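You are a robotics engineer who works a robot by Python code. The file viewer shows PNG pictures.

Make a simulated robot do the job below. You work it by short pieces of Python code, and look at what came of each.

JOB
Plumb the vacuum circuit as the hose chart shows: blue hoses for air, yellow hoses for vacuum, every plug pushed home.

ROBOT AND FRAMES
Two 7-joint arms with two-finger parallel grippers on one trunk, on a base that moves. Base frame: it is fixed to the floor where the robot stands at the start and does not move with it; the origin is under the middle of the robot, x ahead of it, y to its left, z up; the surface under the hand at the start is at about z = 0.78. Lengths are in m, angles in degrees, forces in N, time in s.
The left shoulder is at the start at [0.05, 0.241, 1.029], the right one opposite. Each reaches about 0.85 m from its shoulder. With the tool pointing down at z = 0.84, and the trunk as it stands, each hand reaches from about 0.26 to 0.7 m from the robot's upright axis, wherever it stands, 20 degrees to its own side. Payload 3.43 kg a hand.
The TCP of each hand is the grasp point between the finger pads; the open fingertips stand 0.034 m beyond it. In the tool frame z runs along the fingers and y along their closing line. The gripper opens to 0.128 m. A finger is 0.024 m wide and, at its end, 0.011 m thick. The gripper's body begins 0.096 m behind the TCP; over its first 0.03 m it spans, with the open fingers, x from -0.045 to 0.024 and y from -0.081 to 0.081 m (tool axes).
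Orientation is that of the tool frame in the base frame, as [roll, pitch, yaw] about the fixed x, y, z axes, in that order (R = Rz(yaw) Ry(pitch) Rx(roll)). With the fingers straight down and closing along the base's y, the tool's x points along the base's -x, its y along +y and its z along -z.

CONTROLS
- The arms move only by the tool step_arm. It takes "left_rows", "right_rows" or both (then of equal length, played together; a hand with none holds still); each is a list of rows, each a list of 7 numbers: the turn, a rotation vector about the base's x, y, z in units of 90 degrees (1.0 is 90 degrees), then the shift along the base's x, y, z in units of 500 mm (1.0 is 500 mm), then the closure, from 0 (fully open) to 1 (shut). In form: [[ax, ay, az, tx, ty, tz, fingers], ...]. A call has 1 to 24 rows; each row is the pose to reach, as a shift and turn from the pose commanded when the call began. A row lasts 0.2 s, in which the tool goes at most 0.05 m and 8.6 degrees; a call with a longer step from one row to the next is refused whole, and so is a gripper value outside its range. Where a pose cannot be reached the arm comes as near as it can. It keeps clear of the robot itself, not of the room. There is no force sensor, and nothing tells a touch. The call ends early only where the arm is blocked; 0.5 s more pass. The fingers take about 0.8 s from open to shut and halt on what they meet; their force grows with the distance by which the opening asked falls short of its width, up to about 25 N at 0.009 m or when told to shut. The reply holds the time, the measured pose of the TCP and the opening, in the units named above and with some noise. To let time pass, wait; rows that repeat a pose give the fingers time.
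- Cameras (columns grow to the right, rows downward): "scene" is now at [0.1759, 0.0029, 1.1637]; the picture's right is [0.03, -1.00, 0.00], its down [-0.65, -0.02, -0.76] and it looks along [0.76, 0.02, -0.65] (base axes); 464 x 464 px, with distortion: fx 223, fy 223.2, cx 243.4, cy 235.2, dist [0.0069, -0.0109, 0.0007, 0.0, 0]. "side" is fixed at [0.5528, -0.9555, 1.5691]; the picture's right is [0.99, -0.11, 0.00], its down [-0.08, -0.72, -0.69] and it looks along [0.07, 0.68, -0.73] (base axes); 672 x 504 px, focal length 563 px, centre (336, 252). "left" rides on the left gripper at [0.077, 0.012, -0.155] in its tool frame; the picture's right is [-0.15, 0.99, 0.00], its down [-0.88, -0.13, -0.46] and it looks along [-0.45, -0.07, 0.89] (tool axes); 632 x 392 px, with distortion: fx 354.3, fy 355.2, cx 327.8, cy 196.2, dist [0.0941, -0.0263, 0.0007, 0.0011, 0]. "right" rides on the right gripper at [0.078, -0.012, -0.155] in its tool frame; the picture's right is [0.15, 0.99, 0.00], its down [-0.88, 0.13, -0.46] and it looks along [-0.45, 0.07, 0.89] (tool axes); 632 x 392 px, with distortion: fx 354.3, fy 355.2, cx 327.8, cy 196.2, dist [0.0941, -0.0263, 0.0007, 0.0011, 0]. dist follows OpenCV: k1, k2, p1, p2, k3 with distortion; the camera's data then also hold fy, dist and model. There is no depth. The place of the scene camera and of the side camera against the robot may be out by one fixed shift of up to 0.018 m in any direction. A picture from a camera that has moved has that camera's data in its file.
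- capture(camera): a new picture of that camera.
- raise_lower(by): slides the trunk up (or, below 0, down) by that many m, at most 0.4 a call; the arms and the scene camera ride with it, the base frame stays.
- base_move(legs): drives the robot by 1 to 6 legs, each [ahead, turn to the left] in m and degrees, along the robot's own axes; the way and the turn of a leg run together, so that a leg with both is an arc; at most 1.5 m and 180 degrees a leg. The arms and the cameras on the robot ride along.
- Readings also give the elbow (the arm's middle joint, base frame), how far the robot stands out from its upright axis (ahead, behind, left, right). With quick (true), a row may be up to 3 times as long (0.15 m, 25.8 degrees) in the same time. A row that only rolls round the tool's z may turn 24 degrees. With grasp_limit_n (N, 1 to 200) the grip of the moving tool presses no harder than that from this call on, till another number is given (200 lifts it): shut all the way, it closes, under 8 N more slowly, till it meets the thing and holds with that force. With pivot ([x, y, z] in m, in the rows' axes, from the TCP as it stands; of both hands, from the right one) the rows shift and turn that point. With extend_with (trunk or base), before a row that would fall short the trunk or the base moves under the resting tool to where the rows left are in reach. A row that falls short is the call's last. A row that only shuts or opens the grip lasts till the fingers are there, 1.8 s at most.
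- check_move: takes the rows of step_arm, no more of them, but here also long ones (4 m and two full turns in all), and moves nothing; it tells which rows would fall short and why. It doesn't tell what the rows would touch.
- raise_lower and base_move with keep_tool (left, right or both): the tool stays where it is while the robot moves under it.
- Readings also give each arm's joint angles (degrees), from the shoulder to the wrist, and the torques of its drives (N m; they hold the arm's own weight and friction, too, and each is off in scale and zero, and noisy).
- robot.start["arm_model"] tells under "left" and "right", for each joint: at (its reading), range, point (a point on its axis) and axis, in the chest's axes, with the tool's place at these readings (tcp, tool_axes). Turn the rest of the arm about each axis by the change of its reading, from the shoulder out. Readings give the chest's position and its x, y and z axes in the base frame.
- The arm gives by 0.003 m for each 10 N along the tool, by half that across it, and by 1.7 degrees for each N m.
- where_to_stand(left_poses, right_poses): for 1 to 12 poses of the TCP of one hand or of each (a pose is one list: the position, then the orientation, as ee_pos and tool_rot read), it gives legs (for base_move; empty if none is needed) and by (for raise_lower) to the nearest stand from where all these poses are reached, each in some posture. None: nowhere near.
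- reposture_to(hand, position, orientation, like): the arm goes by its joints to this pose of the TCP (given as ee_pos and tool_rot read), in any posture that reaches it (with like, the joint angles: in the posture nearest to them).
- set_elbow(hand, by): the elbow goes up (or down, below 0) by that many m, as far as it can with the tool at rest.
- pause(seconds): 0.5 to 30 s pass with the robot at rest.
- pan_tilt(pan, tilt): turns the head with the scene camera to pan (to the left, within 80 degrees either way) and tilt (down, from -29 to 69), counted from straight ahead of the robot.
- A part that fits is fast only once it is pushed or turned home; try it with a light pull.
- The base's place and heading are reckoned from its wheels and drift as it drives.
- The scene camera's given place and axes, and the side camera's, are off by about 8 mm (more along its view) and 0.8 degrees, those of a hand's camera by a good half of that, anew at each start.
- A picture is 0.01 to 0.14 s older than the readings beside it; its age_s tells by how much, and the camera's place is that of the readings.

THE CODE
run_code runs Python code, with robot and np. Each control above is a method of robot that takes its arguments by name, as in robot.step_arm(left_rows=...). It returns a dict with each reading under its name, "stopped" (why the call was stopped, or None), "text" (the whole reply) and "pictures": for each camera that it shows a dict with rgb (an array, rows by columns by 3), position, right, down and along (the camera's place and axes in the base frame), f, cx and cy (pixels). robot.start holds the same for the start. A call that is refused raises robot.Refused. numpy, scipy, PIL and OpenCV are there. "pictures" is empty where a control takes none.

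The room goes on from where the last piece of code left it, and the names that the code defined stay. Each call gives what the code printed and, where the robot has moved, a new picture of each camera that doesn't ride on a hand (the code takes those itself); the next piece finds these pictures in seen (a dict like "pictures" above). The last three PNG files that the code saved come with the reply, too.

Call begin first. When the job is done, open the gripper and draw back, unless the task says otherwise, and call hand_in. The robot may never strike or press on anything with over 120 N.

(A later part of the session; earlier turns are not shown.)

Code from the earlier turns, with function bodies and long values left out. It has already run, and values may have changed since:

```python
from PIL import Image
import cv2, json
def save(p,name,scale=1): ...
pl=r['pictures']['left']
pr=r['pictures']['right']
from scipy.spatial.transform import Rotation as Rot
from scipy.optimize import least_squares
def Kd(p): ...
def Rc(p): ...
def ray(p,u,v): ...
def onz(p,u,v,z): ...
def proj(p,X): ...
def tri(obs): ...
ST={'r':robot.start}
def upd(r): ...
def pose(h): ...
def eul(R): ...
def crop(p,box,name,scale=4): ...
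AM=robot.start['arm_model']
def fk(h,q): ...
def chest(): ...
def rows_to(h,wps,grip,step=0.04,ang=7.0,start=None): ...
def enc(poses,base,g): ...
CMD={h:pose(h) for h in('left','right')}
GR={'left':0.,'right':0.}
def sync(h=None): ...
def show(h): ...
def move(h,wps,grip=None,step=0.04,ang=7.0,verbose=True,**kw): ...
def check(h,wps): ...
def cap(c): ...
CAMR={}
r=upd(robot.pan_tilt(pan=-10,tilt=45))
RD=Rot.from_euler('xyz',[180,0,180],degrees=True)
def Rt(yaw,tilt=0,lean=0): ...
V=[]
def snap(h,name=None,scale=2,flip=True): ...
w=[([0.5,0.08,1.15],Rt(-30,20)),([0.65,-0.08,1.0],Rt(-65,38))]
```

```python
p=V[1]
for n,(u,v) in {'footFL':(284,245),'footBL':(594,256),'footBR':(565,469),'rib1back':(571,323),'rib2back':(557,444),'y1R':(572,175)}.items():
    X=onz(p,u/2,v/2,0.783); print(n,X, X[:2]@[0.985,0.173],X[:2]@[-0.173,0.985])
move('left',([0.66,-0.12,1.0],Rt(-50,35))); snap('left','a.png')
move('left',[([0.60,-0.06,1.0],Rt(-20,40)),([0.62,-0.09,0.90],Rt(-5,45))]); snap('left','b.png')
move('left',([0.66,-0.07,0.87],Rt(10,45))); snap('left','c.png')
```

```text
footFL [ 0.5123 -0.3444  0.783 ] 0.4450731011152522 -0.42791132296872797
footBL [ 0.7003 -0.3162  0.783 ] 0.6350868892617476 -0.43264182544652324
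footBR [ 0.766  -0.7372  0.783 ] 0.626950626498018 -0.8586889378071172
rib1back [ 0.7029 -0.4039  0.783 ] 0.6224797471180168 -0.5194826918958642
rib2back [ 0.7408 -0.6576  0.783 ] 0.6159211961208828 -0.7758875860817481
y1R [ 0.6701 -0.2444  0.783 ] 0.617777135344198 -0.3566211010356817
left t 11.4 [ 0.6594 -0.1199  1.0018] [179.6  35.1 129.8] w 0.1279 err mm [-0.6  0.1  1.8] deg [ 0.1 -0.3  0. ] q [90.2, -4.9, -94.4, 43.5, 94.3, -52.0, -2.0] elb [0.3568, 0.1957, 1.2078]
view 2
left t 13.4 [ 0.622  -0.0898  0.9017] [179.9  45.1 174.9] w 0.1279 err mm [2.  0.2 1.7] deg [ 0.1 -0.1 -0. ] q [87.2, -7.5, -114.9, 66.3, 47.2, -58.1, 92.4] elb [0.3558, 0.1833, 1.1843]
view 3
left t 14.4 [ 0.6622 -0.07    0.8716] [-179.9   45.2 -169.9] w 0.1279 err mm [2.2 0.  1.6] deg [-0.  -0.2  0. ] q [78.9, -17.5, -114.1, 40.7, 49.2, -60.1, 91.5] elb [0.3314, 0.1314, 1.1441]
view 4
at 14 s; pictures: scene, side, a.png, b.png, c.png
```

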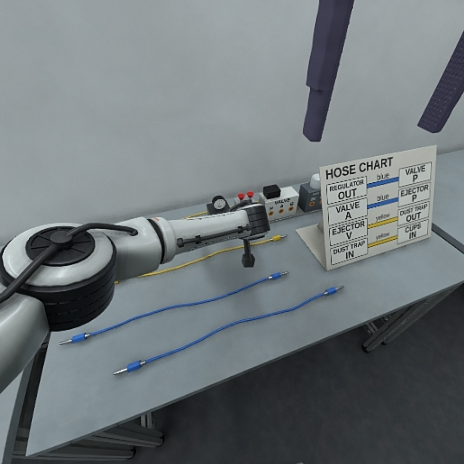

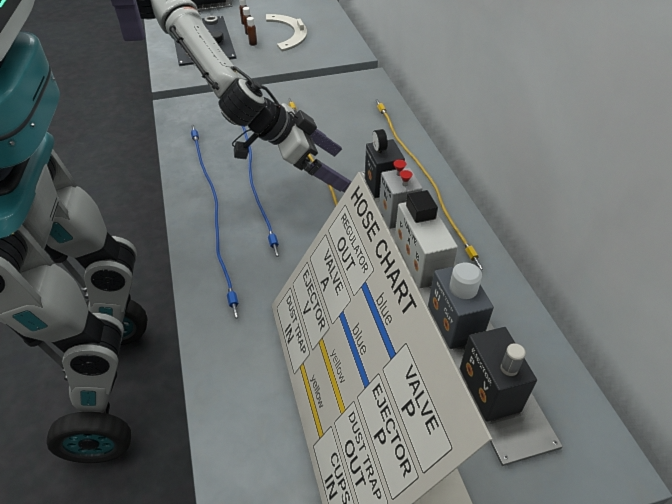

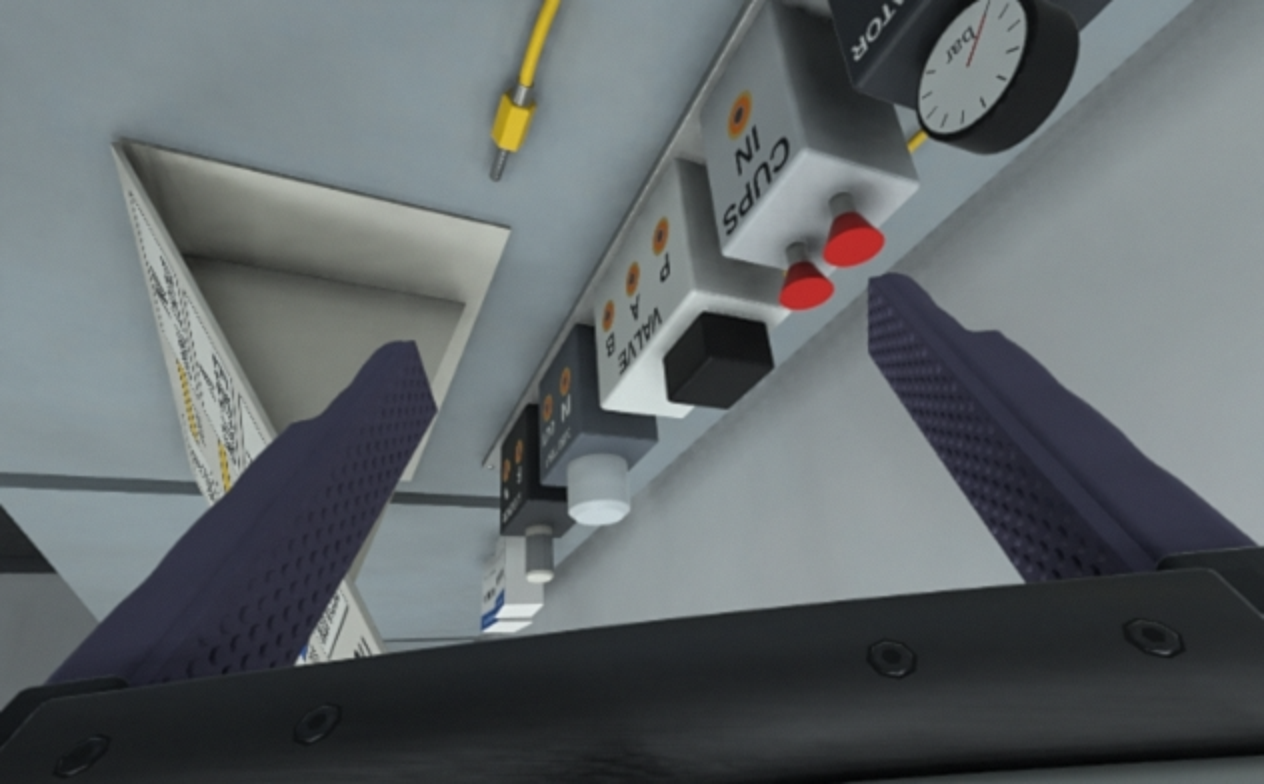

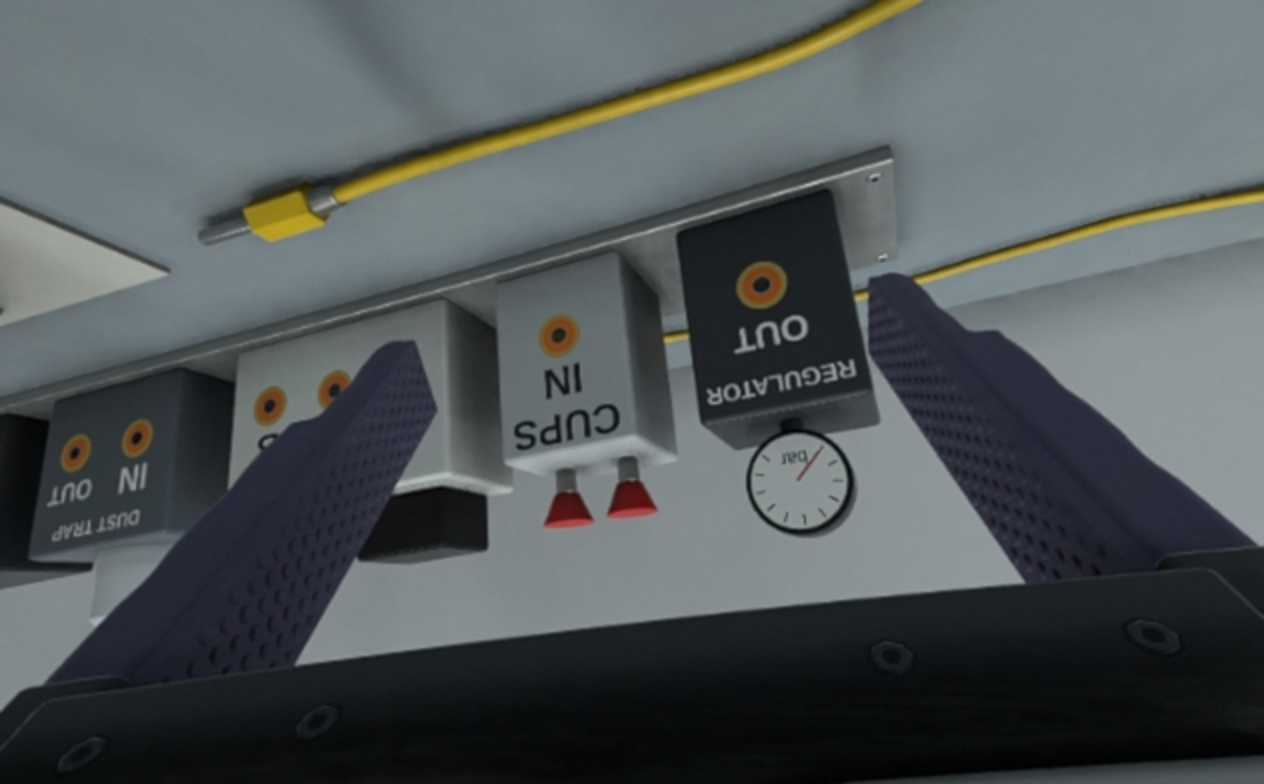

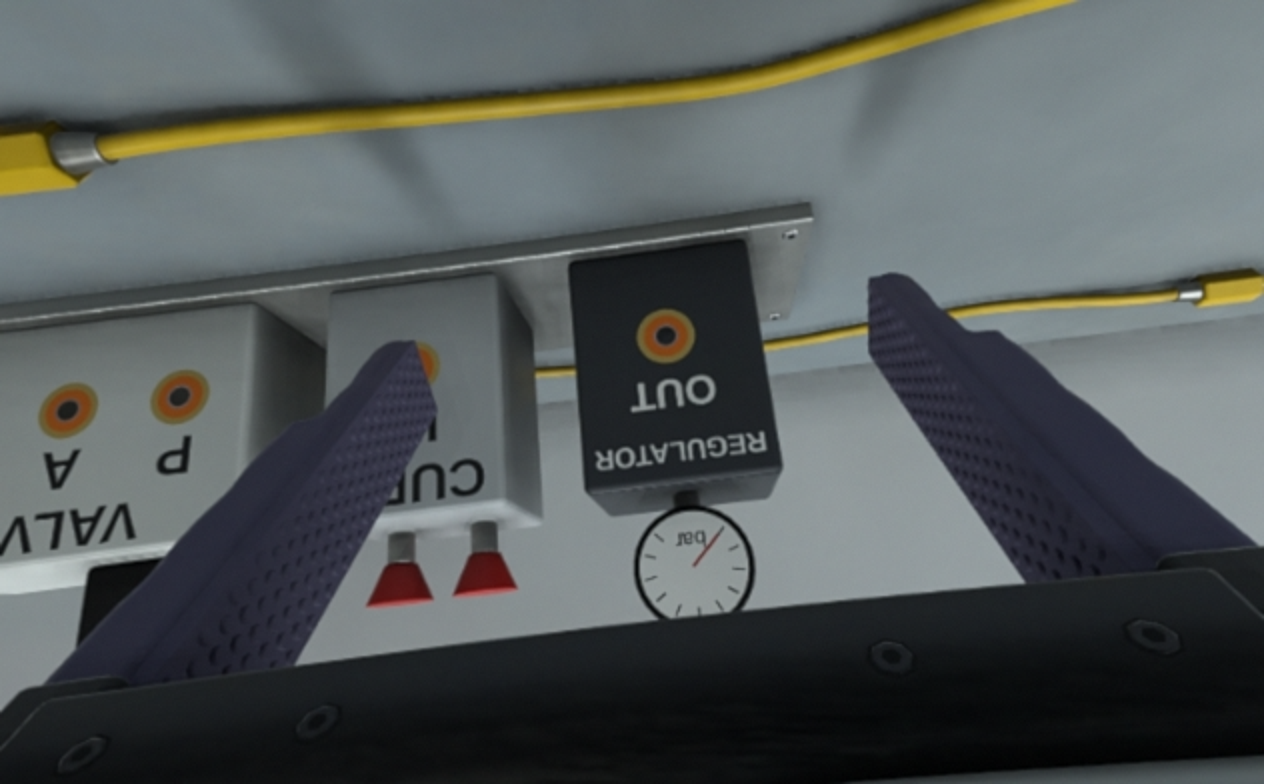

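```python
d=cap('side')
from PIL import ImageDraw
def overlay(p,box,name,pts,scale=4):
    im=Image.fromarray(p['rgb']).crop(box); im=im.resize((int(im.width*scale),int(im.height*scale)),Image.BICUBIC); dr=ImageDraw.Draw(im)
    for k,X in pts.items():
        for u,v in np.atleast_2d(proj(p,X)):
            u=(u+0.5-box[0])*scale; v=(v+0.5-box[1])*scale
            dr.ellipse([u-2,v-2,u+2,v+2],fill=(255,0,0))
        dr.text((u+4,v),k,fill=(255,0,255))
    im.save(name)
P_,R_=pose('left')
overlay(d,(120,0,400,230),'a.png',{'cam':V[-1]['position'],'tcp':P_,'wr':P_+R_.apply([0,0,-0.236])})
overlay(d,(0,0,200,480),'b.png',{f'{x},{z}':[x,-0.1,z] for x in(0.1,0.15,0.2) for z in (0.7,0.8,0.9,1.0)},2.5)
s=cap('scene'); overlay(s,(100,150,330,320),'c.png',{'cam':V[-1]['position'],'tcp':P_,'wr':P_+R_.apply([0,0,-0.236])})
```

```text
at 14 s; pictures: a.png, b.png, c.png
```

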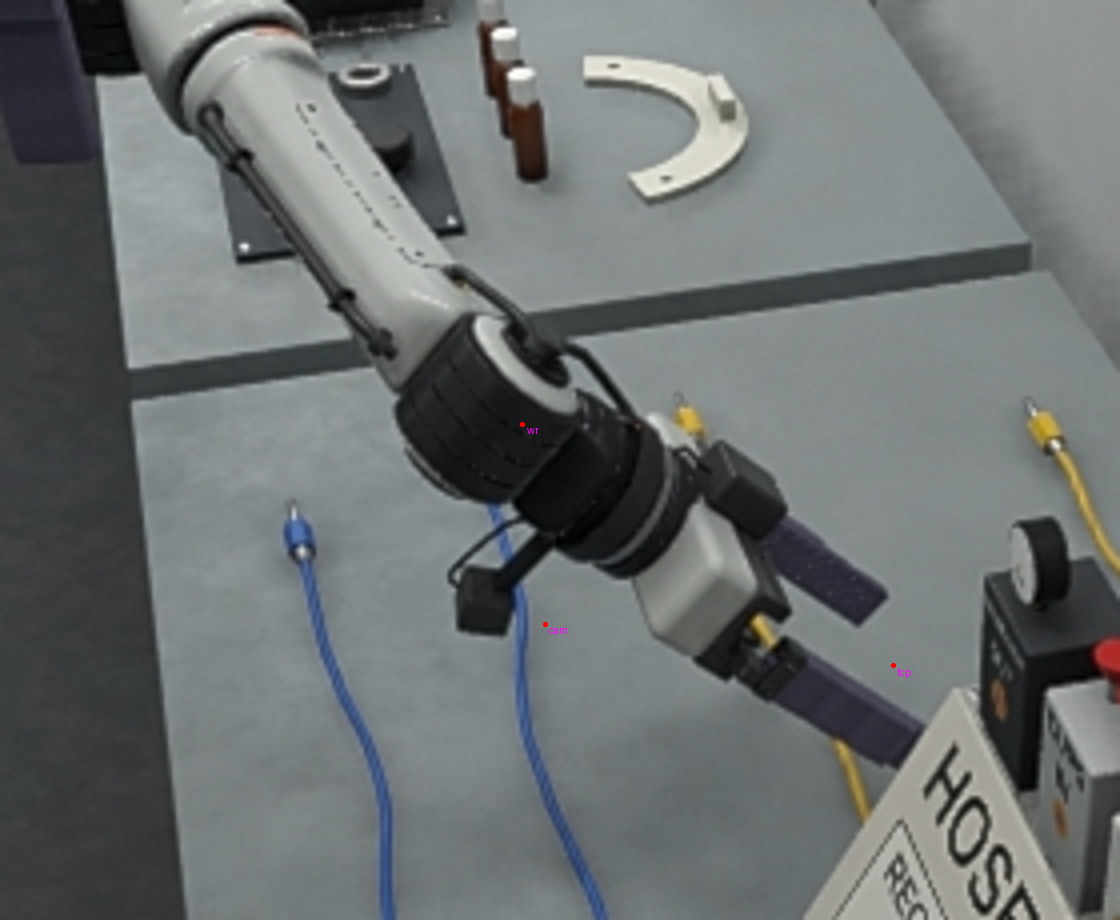

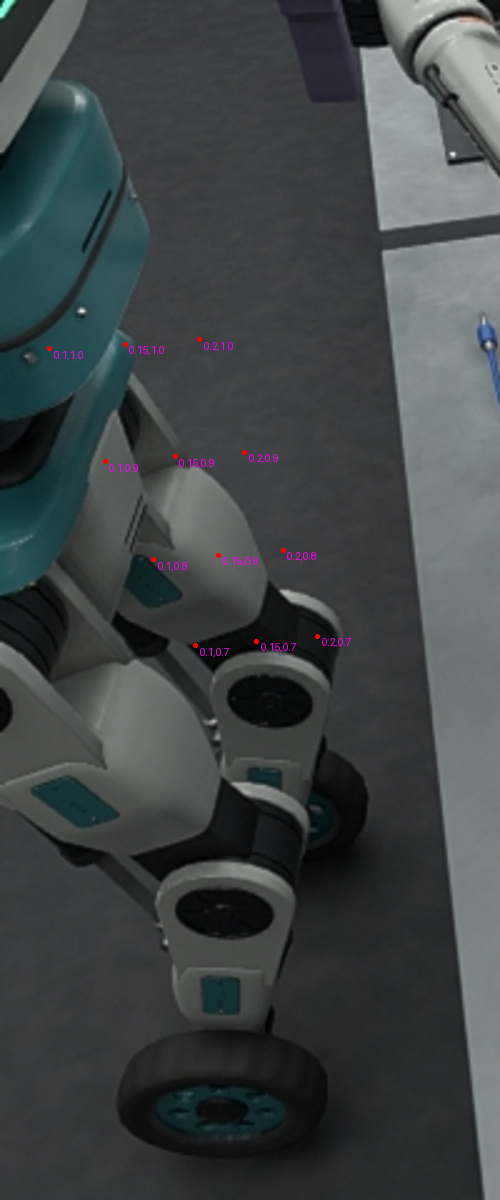

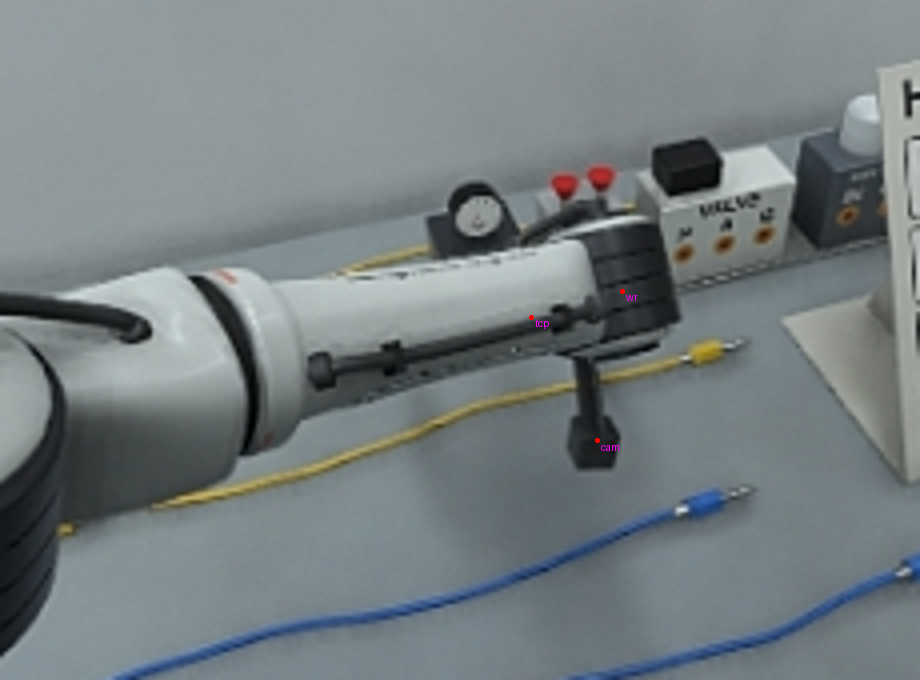

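```python
TH=np.radians(10.0); TO=np.zeros(3)
def AB():
    return np.array([np.cos(TH),np.sin(TH),0]),np.array([-np.sin(TH),np.cos(TH),0])
def W(a,b=None,z=None):
    if b is None: a,b,z=a
    A,B=AB(); return TO+a*A+b*B+np.array([0,0,z])
def T(X):
    A,B=AB(); X=np.array(X)-TO; return np.array([X@A,X@B,X[2]])
PORT={'reg':[0.706,-0.176,0.825],'cups':[0.706,-0.272,0.825],'vP':[0.706,-0.357,0.825],'vA':[0.706,-0.397,0.825],'vB':[0.706,-0.437,0.825],'dIN':[0.706,-0.526,0.825],'dOUT':[0.706,-0.571,0.825],'eP':[0.706,-0.661,0.825],'eV':[0.706,-0.706,0.825]}
def patch(p,X,e1,e2,half=0.016,res=0.00025):
    n=int(half/res); g=np.arange(-n,n+1)*res
    G=X+g[None,:,None]*e1+g[:,None,None]*e2
    uv=proj(p,G.reshape(-1,3)).reshape(2*n+1,2*n+1,2).astype(np.float32)
    return cv2.remap(p['rgb'],uv[...,0],uv[...,1],cv2.INTER_CUBIC),g,uv
def ring(p,X,it=5,half0=0.019):
    A,B=AB(); e1=-B; e2=np.array([0,0,-1.]); X=np.array(X,float)
    if (X-p['position'])@p['along']<0.03: return None
    c=(X-p['position'])@Rc(p)
    if abs(c[0]/c[2])>1.0 or abs(c[1]/c[2])>0.7: return None
    for i in range(it):
        half=half0 if i<2 else 0.015
        im,g,uv=patch(p,X,e1,e2,half,0.0004)
        f=im.astype(float); o=np.clip((f[...,0]-f[...,2]-15)/45,0,1)*(f[...,0]>f[...,1]*1.05)
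        o=o*((g[None,:]**2+g[:,None]**2)<half**2)
        if o.sum()*0.16<60: return None
        cx=(o.sum(0)@g)/o.sum(); cy=(o.sum(1)@g)/o.sum()
        X=X+cx*e1+cy*e2
    H,Wd=p['rgb'].shape[:2]
    if uv[...,0].min()<-3 or uv[...,1].min()<-3 or uv[...,0].max()>Wd+2 or uv[...,1].max()>H+2: return None
    sx=np.sqrt((o.sum(0)@g**2)/o.sum()); sy=np.sqrt((o.sum(1)@g**2)/o.sum())
    return dict(uv=proj(p,X),area=o.sum()*0.16,sx=sx*1000,sy=sy*1000,X=X,im=im)
for i,p in enumerate(V):
    for k,X in PORT.items():
        d=ring(p,W(X))
        if d: print(i,k,d['uv'].round(1),round(d['area']),round(d['sx'],1),round(d['sy'],1),T(d['X']))
crop(V[4],(310,145,356,191),'a.png',14)
```

```text
0 reg [335.1 162.4] 297 5.3 5.4 [ 0.706  -0.1849  0.8259]
0 cups [298.5 192.5] 236 5.0 4.9 [ 0.706  -0.2818  0.8229]
0 vP [270.1 215.9] 185 5.0 4.8 [ 0.706  -0.3697  0.8201]
0 vA [257.6 226.2] 174 5.0 4.9 [ 0.706  -0.4119  0.8193]
0 vB [246.1 235.6] 152 5.0 4.9 [ 0.706  -0.4538  0.8176]
1 cups [382.7  68.3] 276 5.5 5.2 [ 0.706  -0.285   0.8219]
1 vA [360.2 124. ] 226 5.4 5.0 [ 0.706  -0.3781  0.8167]
1 vB [352.4 143.5] 188 5.3 5.0 [ 0.706  -0.4231  0.8143]
1 dOUT [334.1 189.1] 177 6.5 5.4 [ 0.706  -0.5736  0.806 ]
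2 cups [369.3  57.3] 264 5.3 5.2 [ 0.706  -0.2786  0.8269]
2 vP [329.9 117.9] 263 5.4 5.1 [ 0.706  -0.3671  0.823 ]
2 vA [315.9 139.2] 243 5.3 5.2 [ 0.706  -0.4094  0.821 ]
2 vB [303.9 157.7] 233 5.4 5.1 [ 0.706  -0.4524  0.8193]
2 eV [258.9 225.6] 217 6.8 5.4 [ 0.706  -0.7012  0.8077]
3 reg [380.2 142. ] 251 5.3 5.2 [ 0.706  -0.1847  0.828 ]
3 cups [278.9 167.5] 257 5.1 5.0 [ 0.706  -0.2783  0.827 ]
3 vA [165.5 192.8] 166 5.1 4.3 [ 0.706  -0.4056  0.8231]
3 vB [134.6 202.6] 252 5.3 5.2 [ 0.706  -0.4446  0.8252]
3 dIN [ 68.2 218.7] 273 5.5 5.2 [ 0.706  -0.5355  0.8243]
3 dOUT [ 37.4 226.1] 278 5.6 5.3 [ 0.706  -0.5813  0.8238]
4 reg [332.4 167.6] 246 5.3 5.2 [ 0.706  -0.1838  0.827 ]
4 cups [213.9 180.3] 61 1.7 3.6 [ 0.706  -0.2703  0.8246]
4 vP [ 89.6 198. ] 237 5.3 5.2 [ 0.706  -0.3611  0.8258]
4 vA [ 33.8 204.8] 245 5.3 5.2 [ 0.706  -0.4015  0.8255]
at 14 s; pictures: a.png
```

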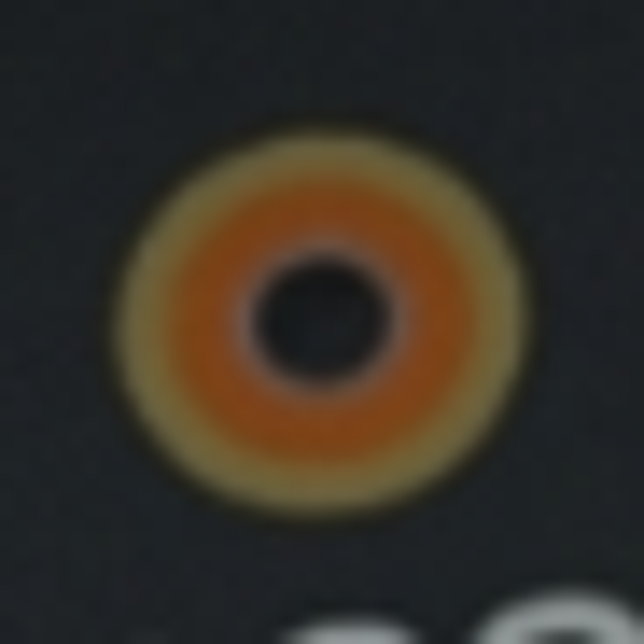

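```python
NOM={'left':(np.array([0.0792,0.0100,-0.1541]),CAMR['left']),'right':(np.array([0.0798,-0.011,-0.1549]),CAMR['right'])}
for p in V: print(p['tool'][1].inv().apply(p['position']-p['tool'][0]), np.degrees((CAMR['left'].inv()*p['tool'][1].inv()*Rot.from_matrix(Rc(p))).as_rotvec()))
HE={'left':np.zeros(6),'right':np.zeros(6)}
def corr(p,x=None):
    if x is None: x=HE[p['h']]
    q=dict(p); R=Rc(p); q['position']=np.array(p['position'])+R@x[:3]
    R2=R@Rot.from_rotvec(x[3:]).as_matrix(); q['right'],q['down'],q['along']=R2.T
    return q
obs=[(0,'reg',335.1,162.4),(0,'cups',298.5,192.5),(0,'vP',270.1,215.9),(0,'vA',257.6,226.2),(0,'vB',246.1,235.6),(0,'dIN',223,255),(0,'dOUT',211.5,264.5),(0,'eP',191.5,280.5),(0,'eV',182,288.5),
(1,'cups',382.7,68.3),(1,'vP',360.2,124),(1,'vA',352.4,143.5),(1,'dIN',334.1,189.1),(2,'cups',369.3,57.3),(2,'vP',329.9,117.9),(2,'vA',315.9,139.2),(2,'vB',303.9,157.7),(2,'dIN',282.2,190),(2,'dOUT',273.5,203.5),(2,'eP',258.9,225.6),(2,'eV',253,234),
(3,'reg',380.2,142),(3,'cups',278.9,167.5),(3,'vB',134.6,202.6),(3,'dIN',68.2,218.7),(3,'dOUT',37.4,226.1),(4,'reg',332.4,167.6),(4,'vP',89.6,198),(4,'vA',33.8,204.8)]
names=list(PORT)
def res(x):
    th,a,z=x[6:9]; A=np.array([np.cos(th),np.sin(th),0]);B=np.array([-A[1],A[0],0])
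    r=[]
    for i,k,u,v in obs:
        X=a*A+x[9+names.index(k)]*B+[0,0,z]; r+=list((proj(corr(V[i],x[:6]),X)-[u,v])/0.5)
    return np.r_[r,x[:3]/0.003,x[3:6]/0.006]
x0=np.r_[np.zeros(6),TH,0.706,0.825,[PORT[k][1] for k in names]]
s=least_squares(res,x0,x_scale=0.01); print(s.x[:3],np.degrees(s.x[3:7]),s.x[7:]); print((s.fun[:-6]*0.5).round(1))
HE['left']=s.x[:6]; TH=s.x[6]
for j,k in enumerate(names): PORT[k]=[s.x[7],s.x[9+j],s.x[8]]
move('left',[([0.58,-0.03,0.95],Rt(0,40)),([0.45,0.10,1.15],Rt(-10,15)),([0.38,0.14,1.22],Rt(0,0))])
```

```text
[ 0.0778  0.0103 -0.1545] [-0.0468  0.1659 -0.1033]
[ 0.0779  0.0108 -0.1547] [-0.0608 -0.0564  0.1388]
[ 0.0781  0.0119 -0.1549] [-0.1236  0.0532  0.0554]
[ 0.0789  0.011  -0.1545] [-0.1125  0.0665  0.0723]
[ 0.0811  0.0117 -0.1557] [ 0.0058 -0.0155 -0.0794]
[-0.0009  0.0021 -0.0051] [ 0.1687  0.3265 -0.0734  8.9238] [ 0.7101  0.8283 -0.1698 -0.2635 -0.3478 -0.3875 -0.4274 -0.5148 -0.5585 -0.6443 -0.6862]
[-0.4  0.7  0.   0.3 -0.   0.2  0.3 -0.1  0.   0.1 -0.6  0.1 -0.  -0.4 -0.1 -0.1  0.3 -0.6  0.5 -0.4  0.8 -0.6  0.8 -0.7  0.8 -0.5 -1.4  0.5 -0.7
  0.  -0.6  0.1 -0.6  0.1 -0.1  0.4 -0.1  0.2  0.1  0.   0.   0.8  0.2 -0.1  0.7 -0.4  0.2 -0.1  0.1 -0.2 -0.  -0.1  0.2  0.7 -0.1  0.  -0.2 -0. ]
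left t 17.4 [0.38   0.1395 1.2226] [-179.9    0.3  179.9] w 0.1279 err mm [ 0.  -0.5  2.6] deg [-0.1 -0.3 -0.1] q [126.3, 34.8, -88.8, 99.2, 123.6, -105.7, 69.4] elb [0.2641, 0.4022, 1.3659]
at 17 s; pictures: scene, side
```

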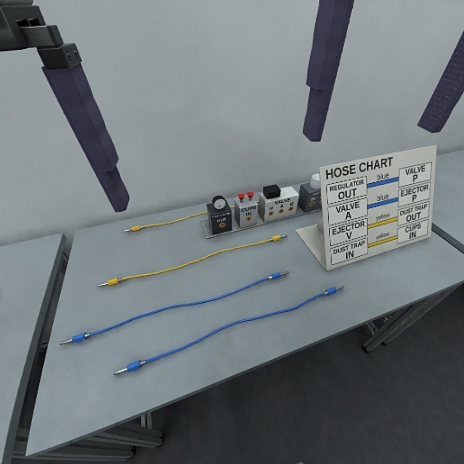

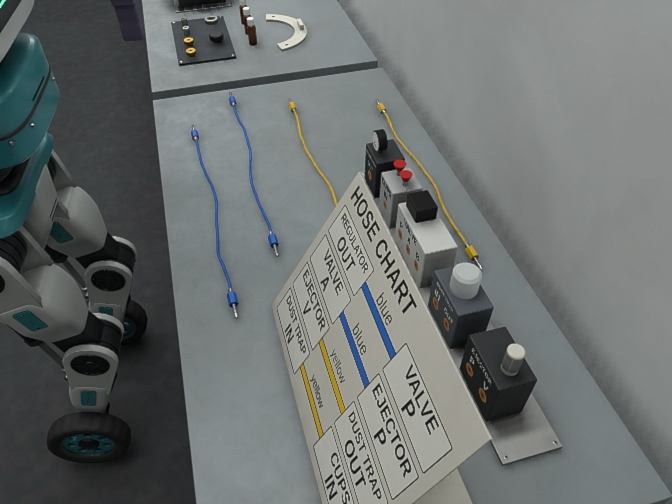

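```python
def settle(t=0.6):
    upd(robot.pause(seconds=t))
_snap=snap
def snap(h,name=None,scale=2,wait=0.6):
    if wait: settle(wait)
    return _snap(h,name,scale)
w=[([0.40,0.16,1.15],Rt(90,0)),([0.42,0.18,1.10],Rt(170,15))]
r=check('left',w)
w2=[([0.40,0.16,1.15],Rt(-90,0)),([0.42,0.18,1.10],Rt(-170,15))]
r=check('left',w2)
d=cap('side'); o,ww=ray(d,86,444); print(o+ww*(0-o[0])/ww[0])
print([T(onz(d,u,v,0.78)) for u,v in [(195,500),(160,160),(153,99),(378,68)]])
```

```text
left hand would fall short: row 2 (row 2: joint 3, 7 at its end (1 is at the shoulder); short by 0.024 m and 34.0 degrees; another posture of the arm reaches the last pose; with extend_with the robot looks for a place from which the rows are in reach)
every row is in reach
[ 0.     -0.2791  0.2212]
[array([ 0.2855, -0.7097,  0.78  ]), array([0.2796, 0.07  , 0.78  ]), array([0.2758, 0.3366, 0.78  ]), array([0.8874, 0.3366, 0.78  ])]
at 17 s; pictures: scene, side
```

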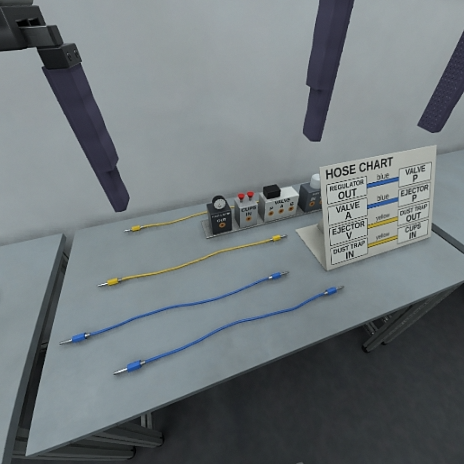

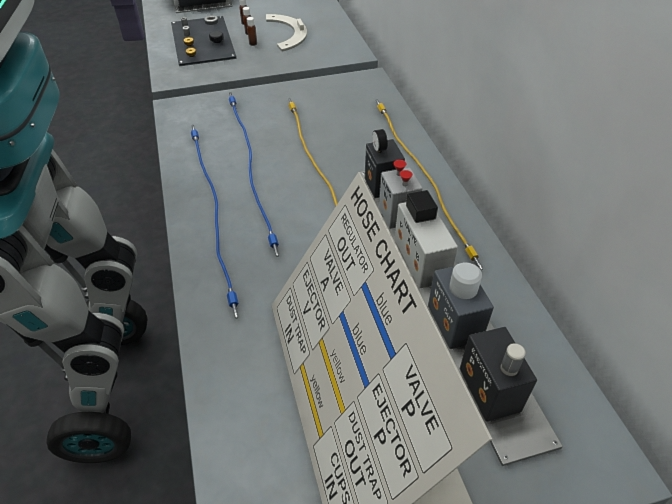

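```python
move('left',w2); snap('left','a.png')
move('left',([0.40,0.0,1.02],Rt(-170,15))); snap('left','b.png')
```

```text
left t 23.5 [0.4193 0.1806 1.1014] [179.9  15.   10. ] w 0.1279 err mm [-0.7  0.6  1.4] deg [-0.1 -0.   0. ] q [103.8, 39.4, -87.9, 93.3, 115.7, -106.0, -111.7] elb [0.297, 0.4224, 1.2724]
view 5
left t 25.6 [ 0.3998 -0.0013  1.0215] [-179.9   15.1   10. ] w 0.1279 err mm [-0.2 -1.3  1.5] deg [ 0.1  0.1 -0. ] q [97.7, 12.8, -92.5, 85.8, 112.5, -91.8, -97.0] elb [0.3544, 0.2884, 1.2471]
view 6
at 26 s; pictures: scene, side, a.png, b.png
```

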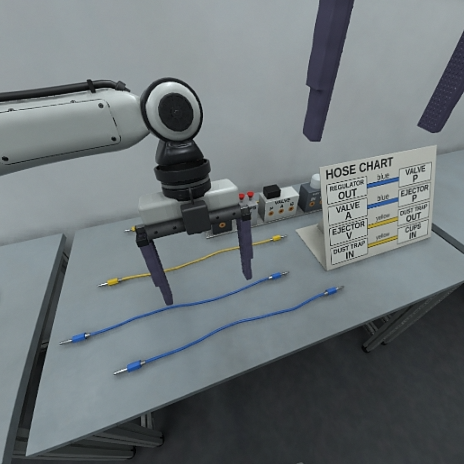

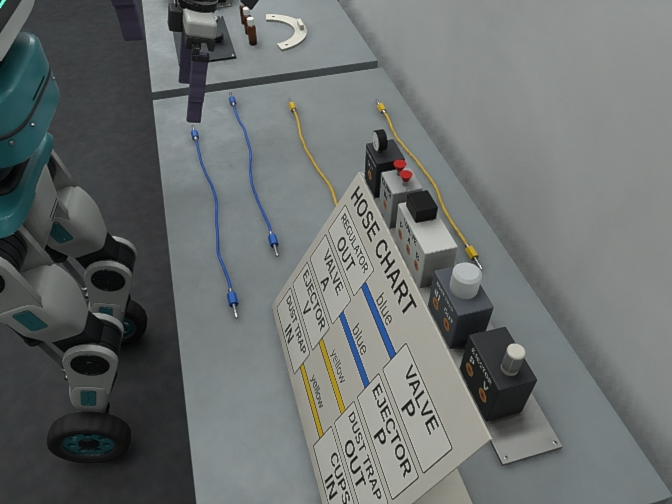

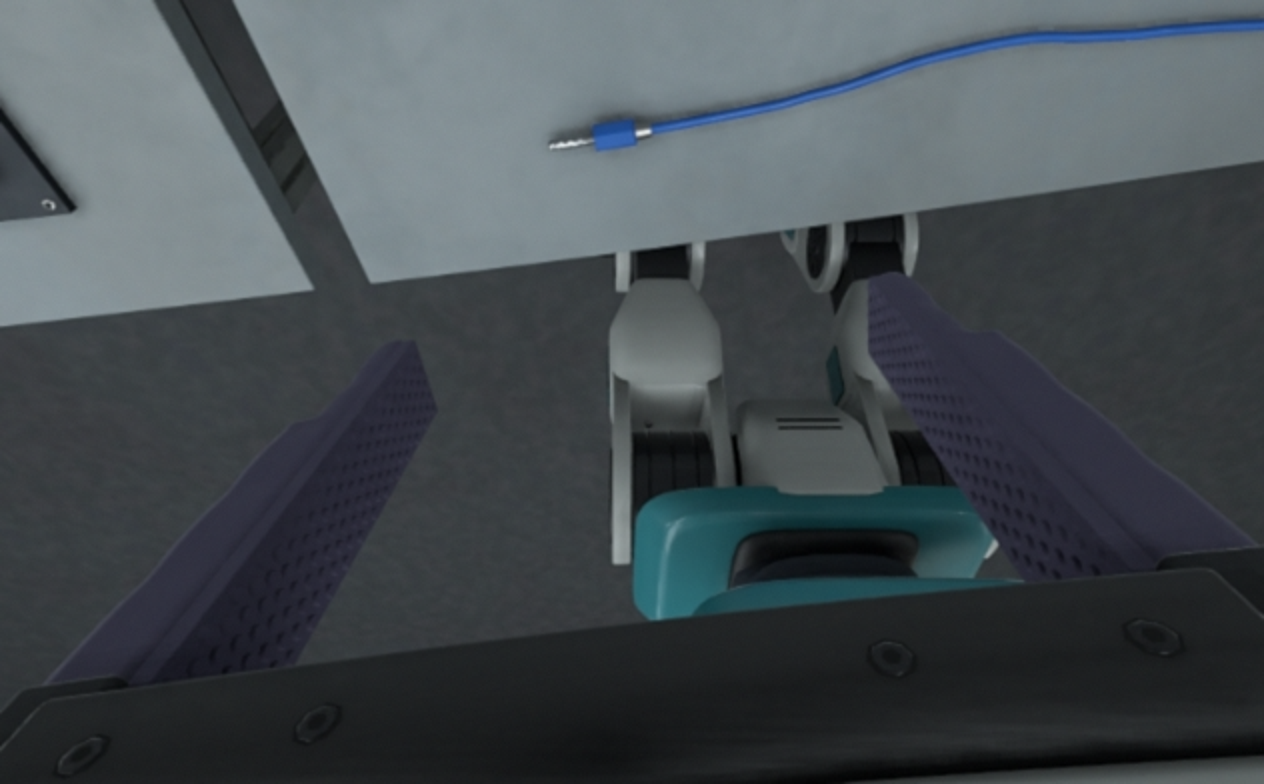

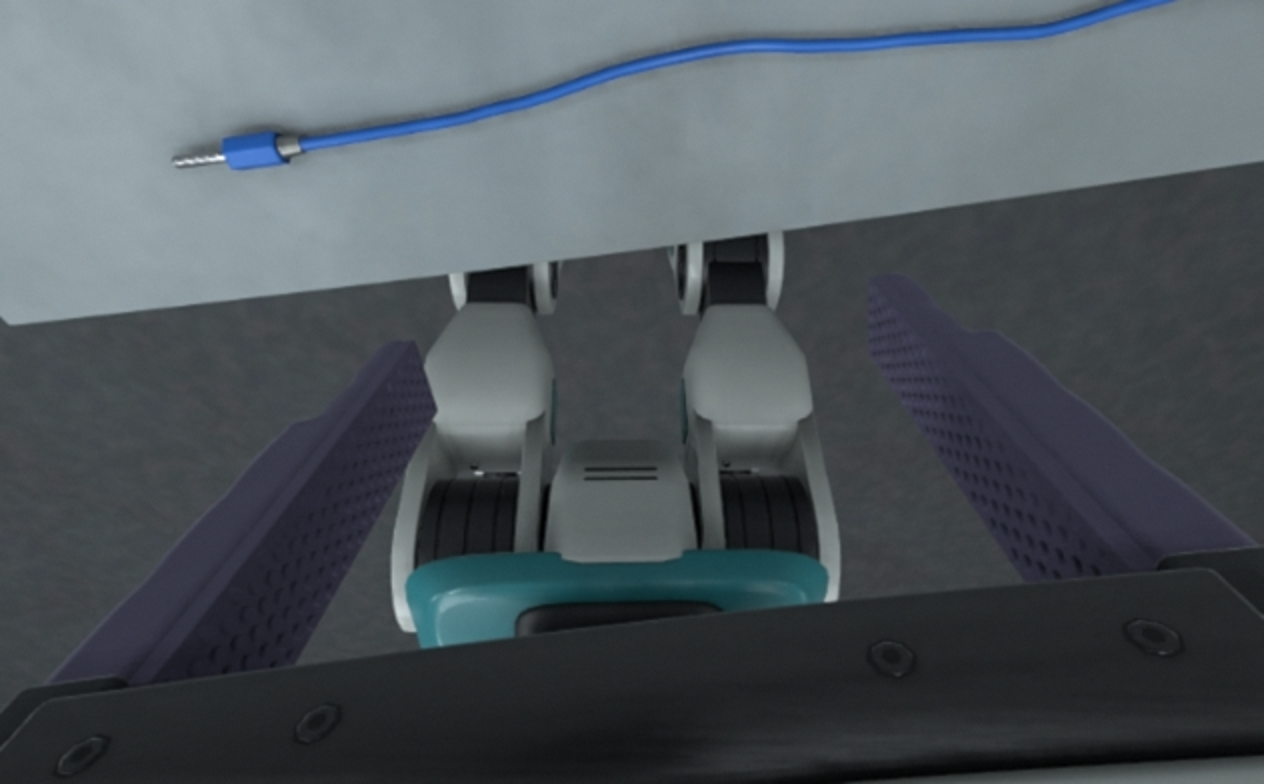

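```python
a,b=corr(V[5]),corr(V[6])
for n,(u1,v1,u2,v2) in {'thigh top outer':(613,380,437,422),'thigh low':(637,279,471,303),'pelvis slot':(778,420,584,468),'pelvis top':(780,492,563,561),'hip':(613,563,398,625),'teal':(637,520,410,582)}.items():
    print(n,*tri([(a,u1/2,v1/2),(b,u2/2,v2/2)]))
print(tri([(a,550/2,146/2),(b,173/2,161/2)]),tri([(a,615/2,134/2),(b,252/2,151/2)]),tri([(a,371/2,283/2),(b,10/2,325/2)]))
```

```text
thigh top outer [-0.0045  0.1928  0.6153] [array([0.3, 1.3]), array([-0.4, -1.5])]
thigh low [0.0651 0.1644 0.506 ] [array([0. , 0.1]), array([-0. , -0.1])]
pelvis slot [0.0646 0.0347 0.7484] [array([-0.1, -0.4]), array([0.1, 0.4])]
pelvis top [0.0628 0.0479 0.8378] [array([0.1, 0.4]), array([-0.1, -0.5])]
hip [-0.0573  0.194   0.8196] [array([-0.4, -1.8]), array([0.3, 2.1])]
teal [0.0113 0.1715 0.8222] [array([-0.4, -1.5]), array([0.3, 1.6])]
(array([0.3462, 0.2314, 0.7903]), [array([ 0. , -0.1]), array([0.1, 0.1])]) (array([0.3552, 0.1903, 0.7933]), [array([0.1, 0.5]), array([-0.1, -0.6])]) (array([0.2352, 0.369 , 0.7801]), [array([0.1, 0.3]), array([-0.1, -0.4])])
at 26 s; pictures: none, as the robot has not moved
```

```python
move('left',[([0.41,0.10,1.12],Rt(-110,5)),([0.42,0.14,1.16],Rt(-40,0))])
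def drive(legs,**kw):
    r=upd(robot.base_move(legs=legs,**kw)); print(r['stopped'], r['robot x, y, heading']); settle(0.8); sync()
    x,y,hd=ST['r']['robot x, y, heading']; print('table frame',T([x,y,0]),hd-np.degrees(TH))
drive([[0,-41.4],[0.135,0]])
r=upd(robot.pan_tilt(pan=45,tilt=45))
show('left');show('right')
```

```text
left t 30.6 [0.4209 0.1404 1.1616] [-180.     0.2  140.2] w 0.1279 err mm [0.9 0.4 1.6] deg [-0.1 -0.2  0.2] q [127.2, 33.9, -103.3, 99.0, 121.2, -93.6, 22.7] elb [0.2647, 0.3963, 1.3678]
None [0.0987, -0.0886, -42.1]
table frame [ 0.0841 -0.1033  0.    ] -51.02384635863741
left t 36.5 [ 0.5069 -0.2628  1.1602] [-179.9    0.2   98.2] w 0.1279 err mm [-0.1  0.   0. ] deg [0. 0. 0.] q [127.1, 34.0, -103.2, 99.1, 121.1, -93.6, 22.6] elb [0.5616, 0.0282, 1.3645]
right t 36.5 [ 0.2569 -0.4999  1.2733] [180.   -0.1 138.2] w 0.1278 err mm [0.  0.1 0. ] deg [0. 0. 0.] q [130.2, 39.8, -88.4, 91.1, -56.1, 115.1, -120.4] elb [-0.0028, -0.5653, 1.3708]
at 37 s; pictures: scene, side
```

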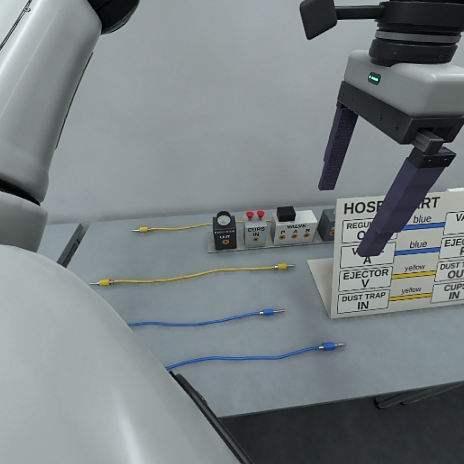

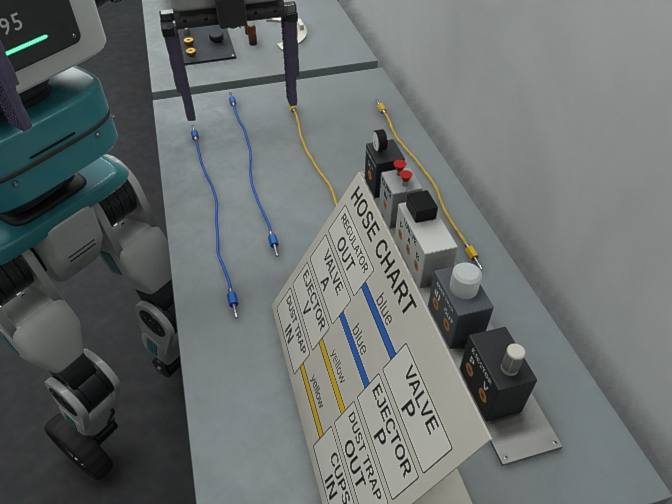

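```python
def RT(yaw,tilt=0,lean=0): return Rt(yaw+np.degrees(TH),tilt,lean)
move('left',[(W(0.62,0.0,1.12),RT(-80)),(W(0.72,0.28,1.0),RT(-60))]); snap('left','a.png')
move('left',[(W(0.77,0.15,0.93),RT(-90))]); snap('left','b.png')
```

```text
left t 39.2 [0.5886 0.0157 1.1276] [-180.    -0.1  106.5] w 0.1279 err mm [ -79.3 -372.6  127.6] deg [  0.1   0.  -22.4] q [135.3, 89.0, -104.2, 122.0, 108.4, -115.7, 5.3] elb [0.5161, 0.2773, 1.2292]
view 7
left t 41.4 [ 0.6591 -0.1031  1.0579] [179.9   0.1  76.5] w 0.1279 err mm [ -78.3 -370.7  127.9] deg [ -0.1  -0.1 -22.4] q [118.9, 67.5, -111.2, 105.0, 101.8, -92.7, -26.0] elb [0.5751, 0.1839, 1.2738]
view 8
at 42 s; pictures: scene, side, a.png, b.png
```

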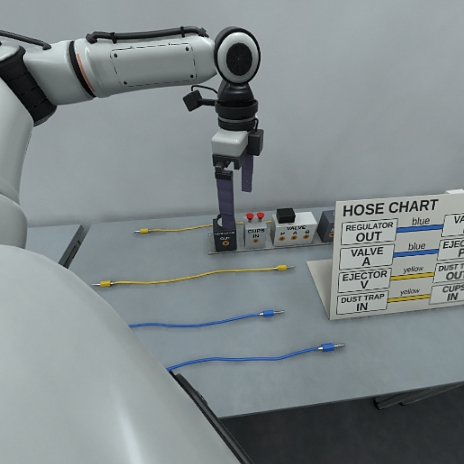

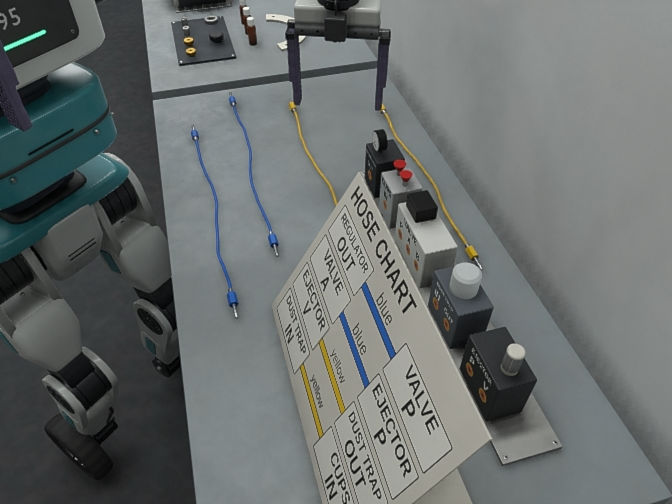

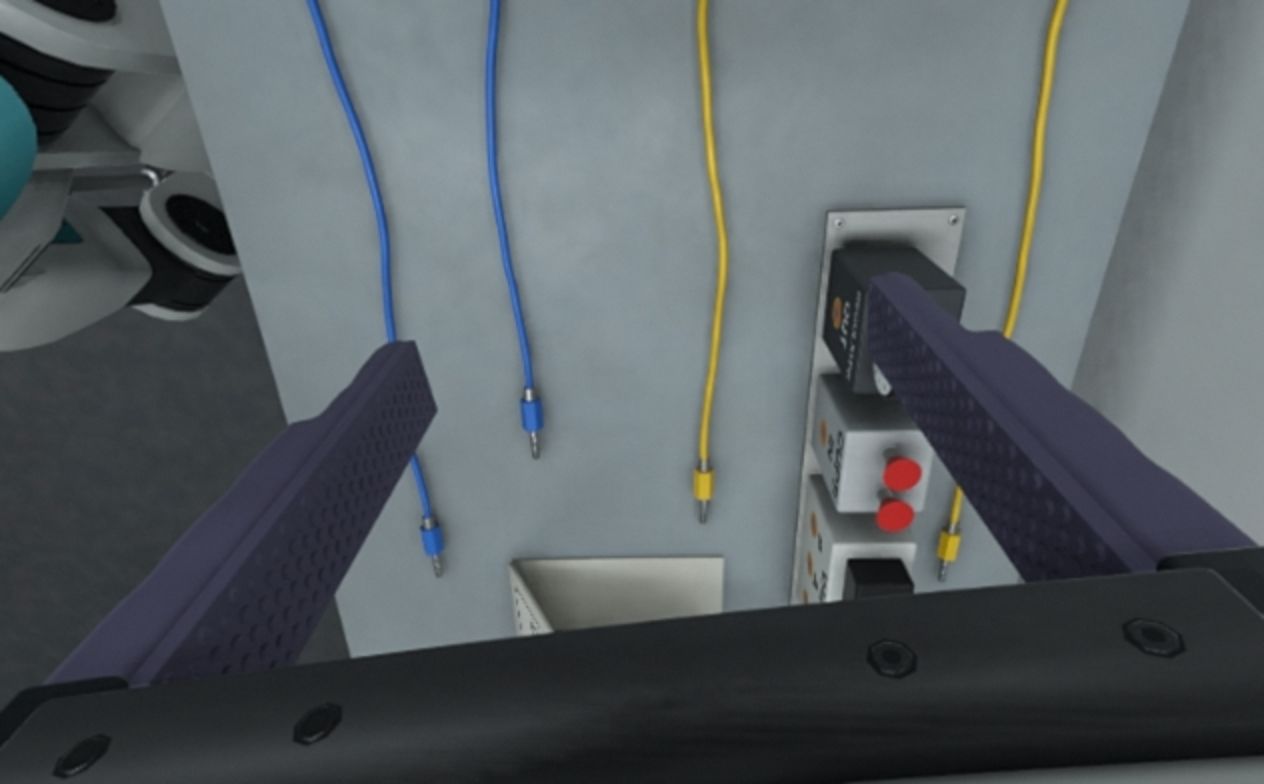

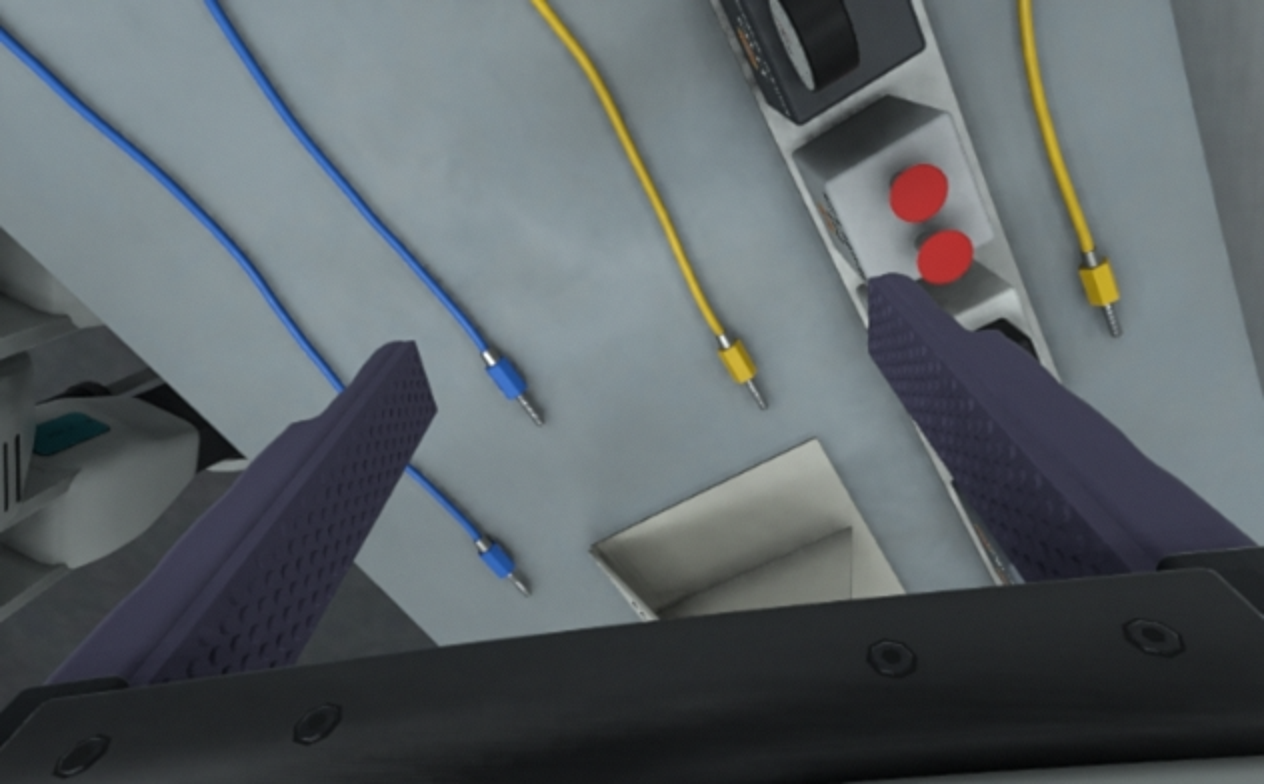

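```python
class Short(Exception): pass
LAST={}
def move(h,wps,grip=None,step=0.04,ang=7.0,verbose=True,chk=True,tol=0.008,**kw):
    if isinstance(wps,tuple): wps=[wps]
    g=GR[h] if grip is None else grip
    ps=rows_to(h,wps,g,step,ang)
    if chk:
        c=robot.check_move(**{h+'_rows':enc([(np.array(p,float),R) for p,R in wps],CMD[h],g)})
        if 'every row is in reach' not in c['text']: raise Short('check: '+c['text'])
    GR[h]=g
    while ps:
        ch,ps=ps[:24],ps[24:]
        r=upd(robot.step_arm(**{h+'_rows':enc(ch,CMD[h],g)},**kw)); LAST['r']=r
        CMD[h]=ch[-1]
        p,R=pose(h)
        extra=[l for l in r['text'].split('\n') if l.split(':')[0] not in r]
        if extra: print('NOTE',extra)
        if r['stopped'] or np.linalg.norm(p-CMD[h][0])>tol or (R*CMD[h][1].inv()).magnitude()>np.radians(4):
            show(h); settle(0.5); sync(h); raise Short('fell short/stopped: '+str(r['stopped']))
    if verbose: show(h)
    return True
def show(h):
    r=ST['r']; p,R=pose(h)
    print(h,'t',r['clock'],'T',T(p),'w',r[h+'_gripper_width'],'err mm',np.round((T(p)-T(CMD[h][0]))*1000,1),'deg',np.round(np.degrees((R*CMD[h][1].inv()).as_rotvec()),1),'q',r[h+'_joint angles'],'elb',T(r[h+'_elbow']).round(3))
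settle(); sync()
a,b=corr(V[7]),corr(V[8])
for n,(u1,v1,u2,v2) in {'y1R':(704,484,737,360),'y1Rtip':(703,521,764,407),'y2R':(949,546,1099,284),'b2R':(531,412,507,377),'footBL':(722,558,816,439),'footFL':(511,561,591,549),'cup':(902,473,918,193)}.items():
    X,e=tri([(a,u1/2-.25,v1/2-.25),(b,u2/2-.25,v2/2-.25)]); print(n,T(X),e)
print('back edge',T(onz(a,1190/2,0,0.78)),T(onz(b,1172/2,0,0.78)))
move('left',[(W(0.72,0.0,1.0),RT(-90)),(W(0.75,0.26,0.98),RT(-70))]); snap('left','a.png')
move('left',[(W(0.78,0.15,0.92),RT(-90))]); snap('left','b.png')
```

```text
y1R [ 0.6224 -0.3271  0.8003] [array([ 0.2, -0.3]), array([-0.1,  0.4])]
y1Rtip [ 0.6219 -0.3687  0.7954] [array([-0.2,  0.1]), array([ 0.1, -0.2])]
y2R [ 0.832  -0.3957  0.7951] [array([-0.1, -0. ]), array([ 0.1, -0.1])]
b2R [ 0.4848 -0.2629  0.793 ] [array([-0.1,  0. ]), array([ 0., -0.])]
footBL [ 0.6404 -0.4153  0.7866] [array([-0. , -0.1]), array([-0. ,  0.1])]
footFL [ 0.4534 -0.4132  0.7903] [array([-0.2,  0.3]), array([ 0. , -0.4])]
cup [ 0.7376 -0.2483  0.9069] [array([-0.2,  0.1]), array([ 0.2, -0.3])]
back edge [0.9071 0.0053 0.78  ] [ 0.9076 -0.2696  0.78  ]
left t 45.7 T [0.7506 0.2599 0.9803] w 0.1279 err mm [ 0.6 -0.1  0.3] deg [ 0.1  0.  -0.2] q [112.7, 116.6, -96.9, 73.7, 76.4, -100.1, -63.0] elb [0.454 0.277 1.169]
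view 9
left t 47.6 T [0.7785 0.15   0.9194] w 0.1279 err mm [-1.5 -0.  -0.6] deg [ 0.3  0.  -0. ] q [115.9, 106.9, -117.8, 77.8, 83.2, -85.7, -66.4] elb [0.498 0.248 1.177]
view 10
at 48 s; pictures: scene, side, a.png, b.png
```

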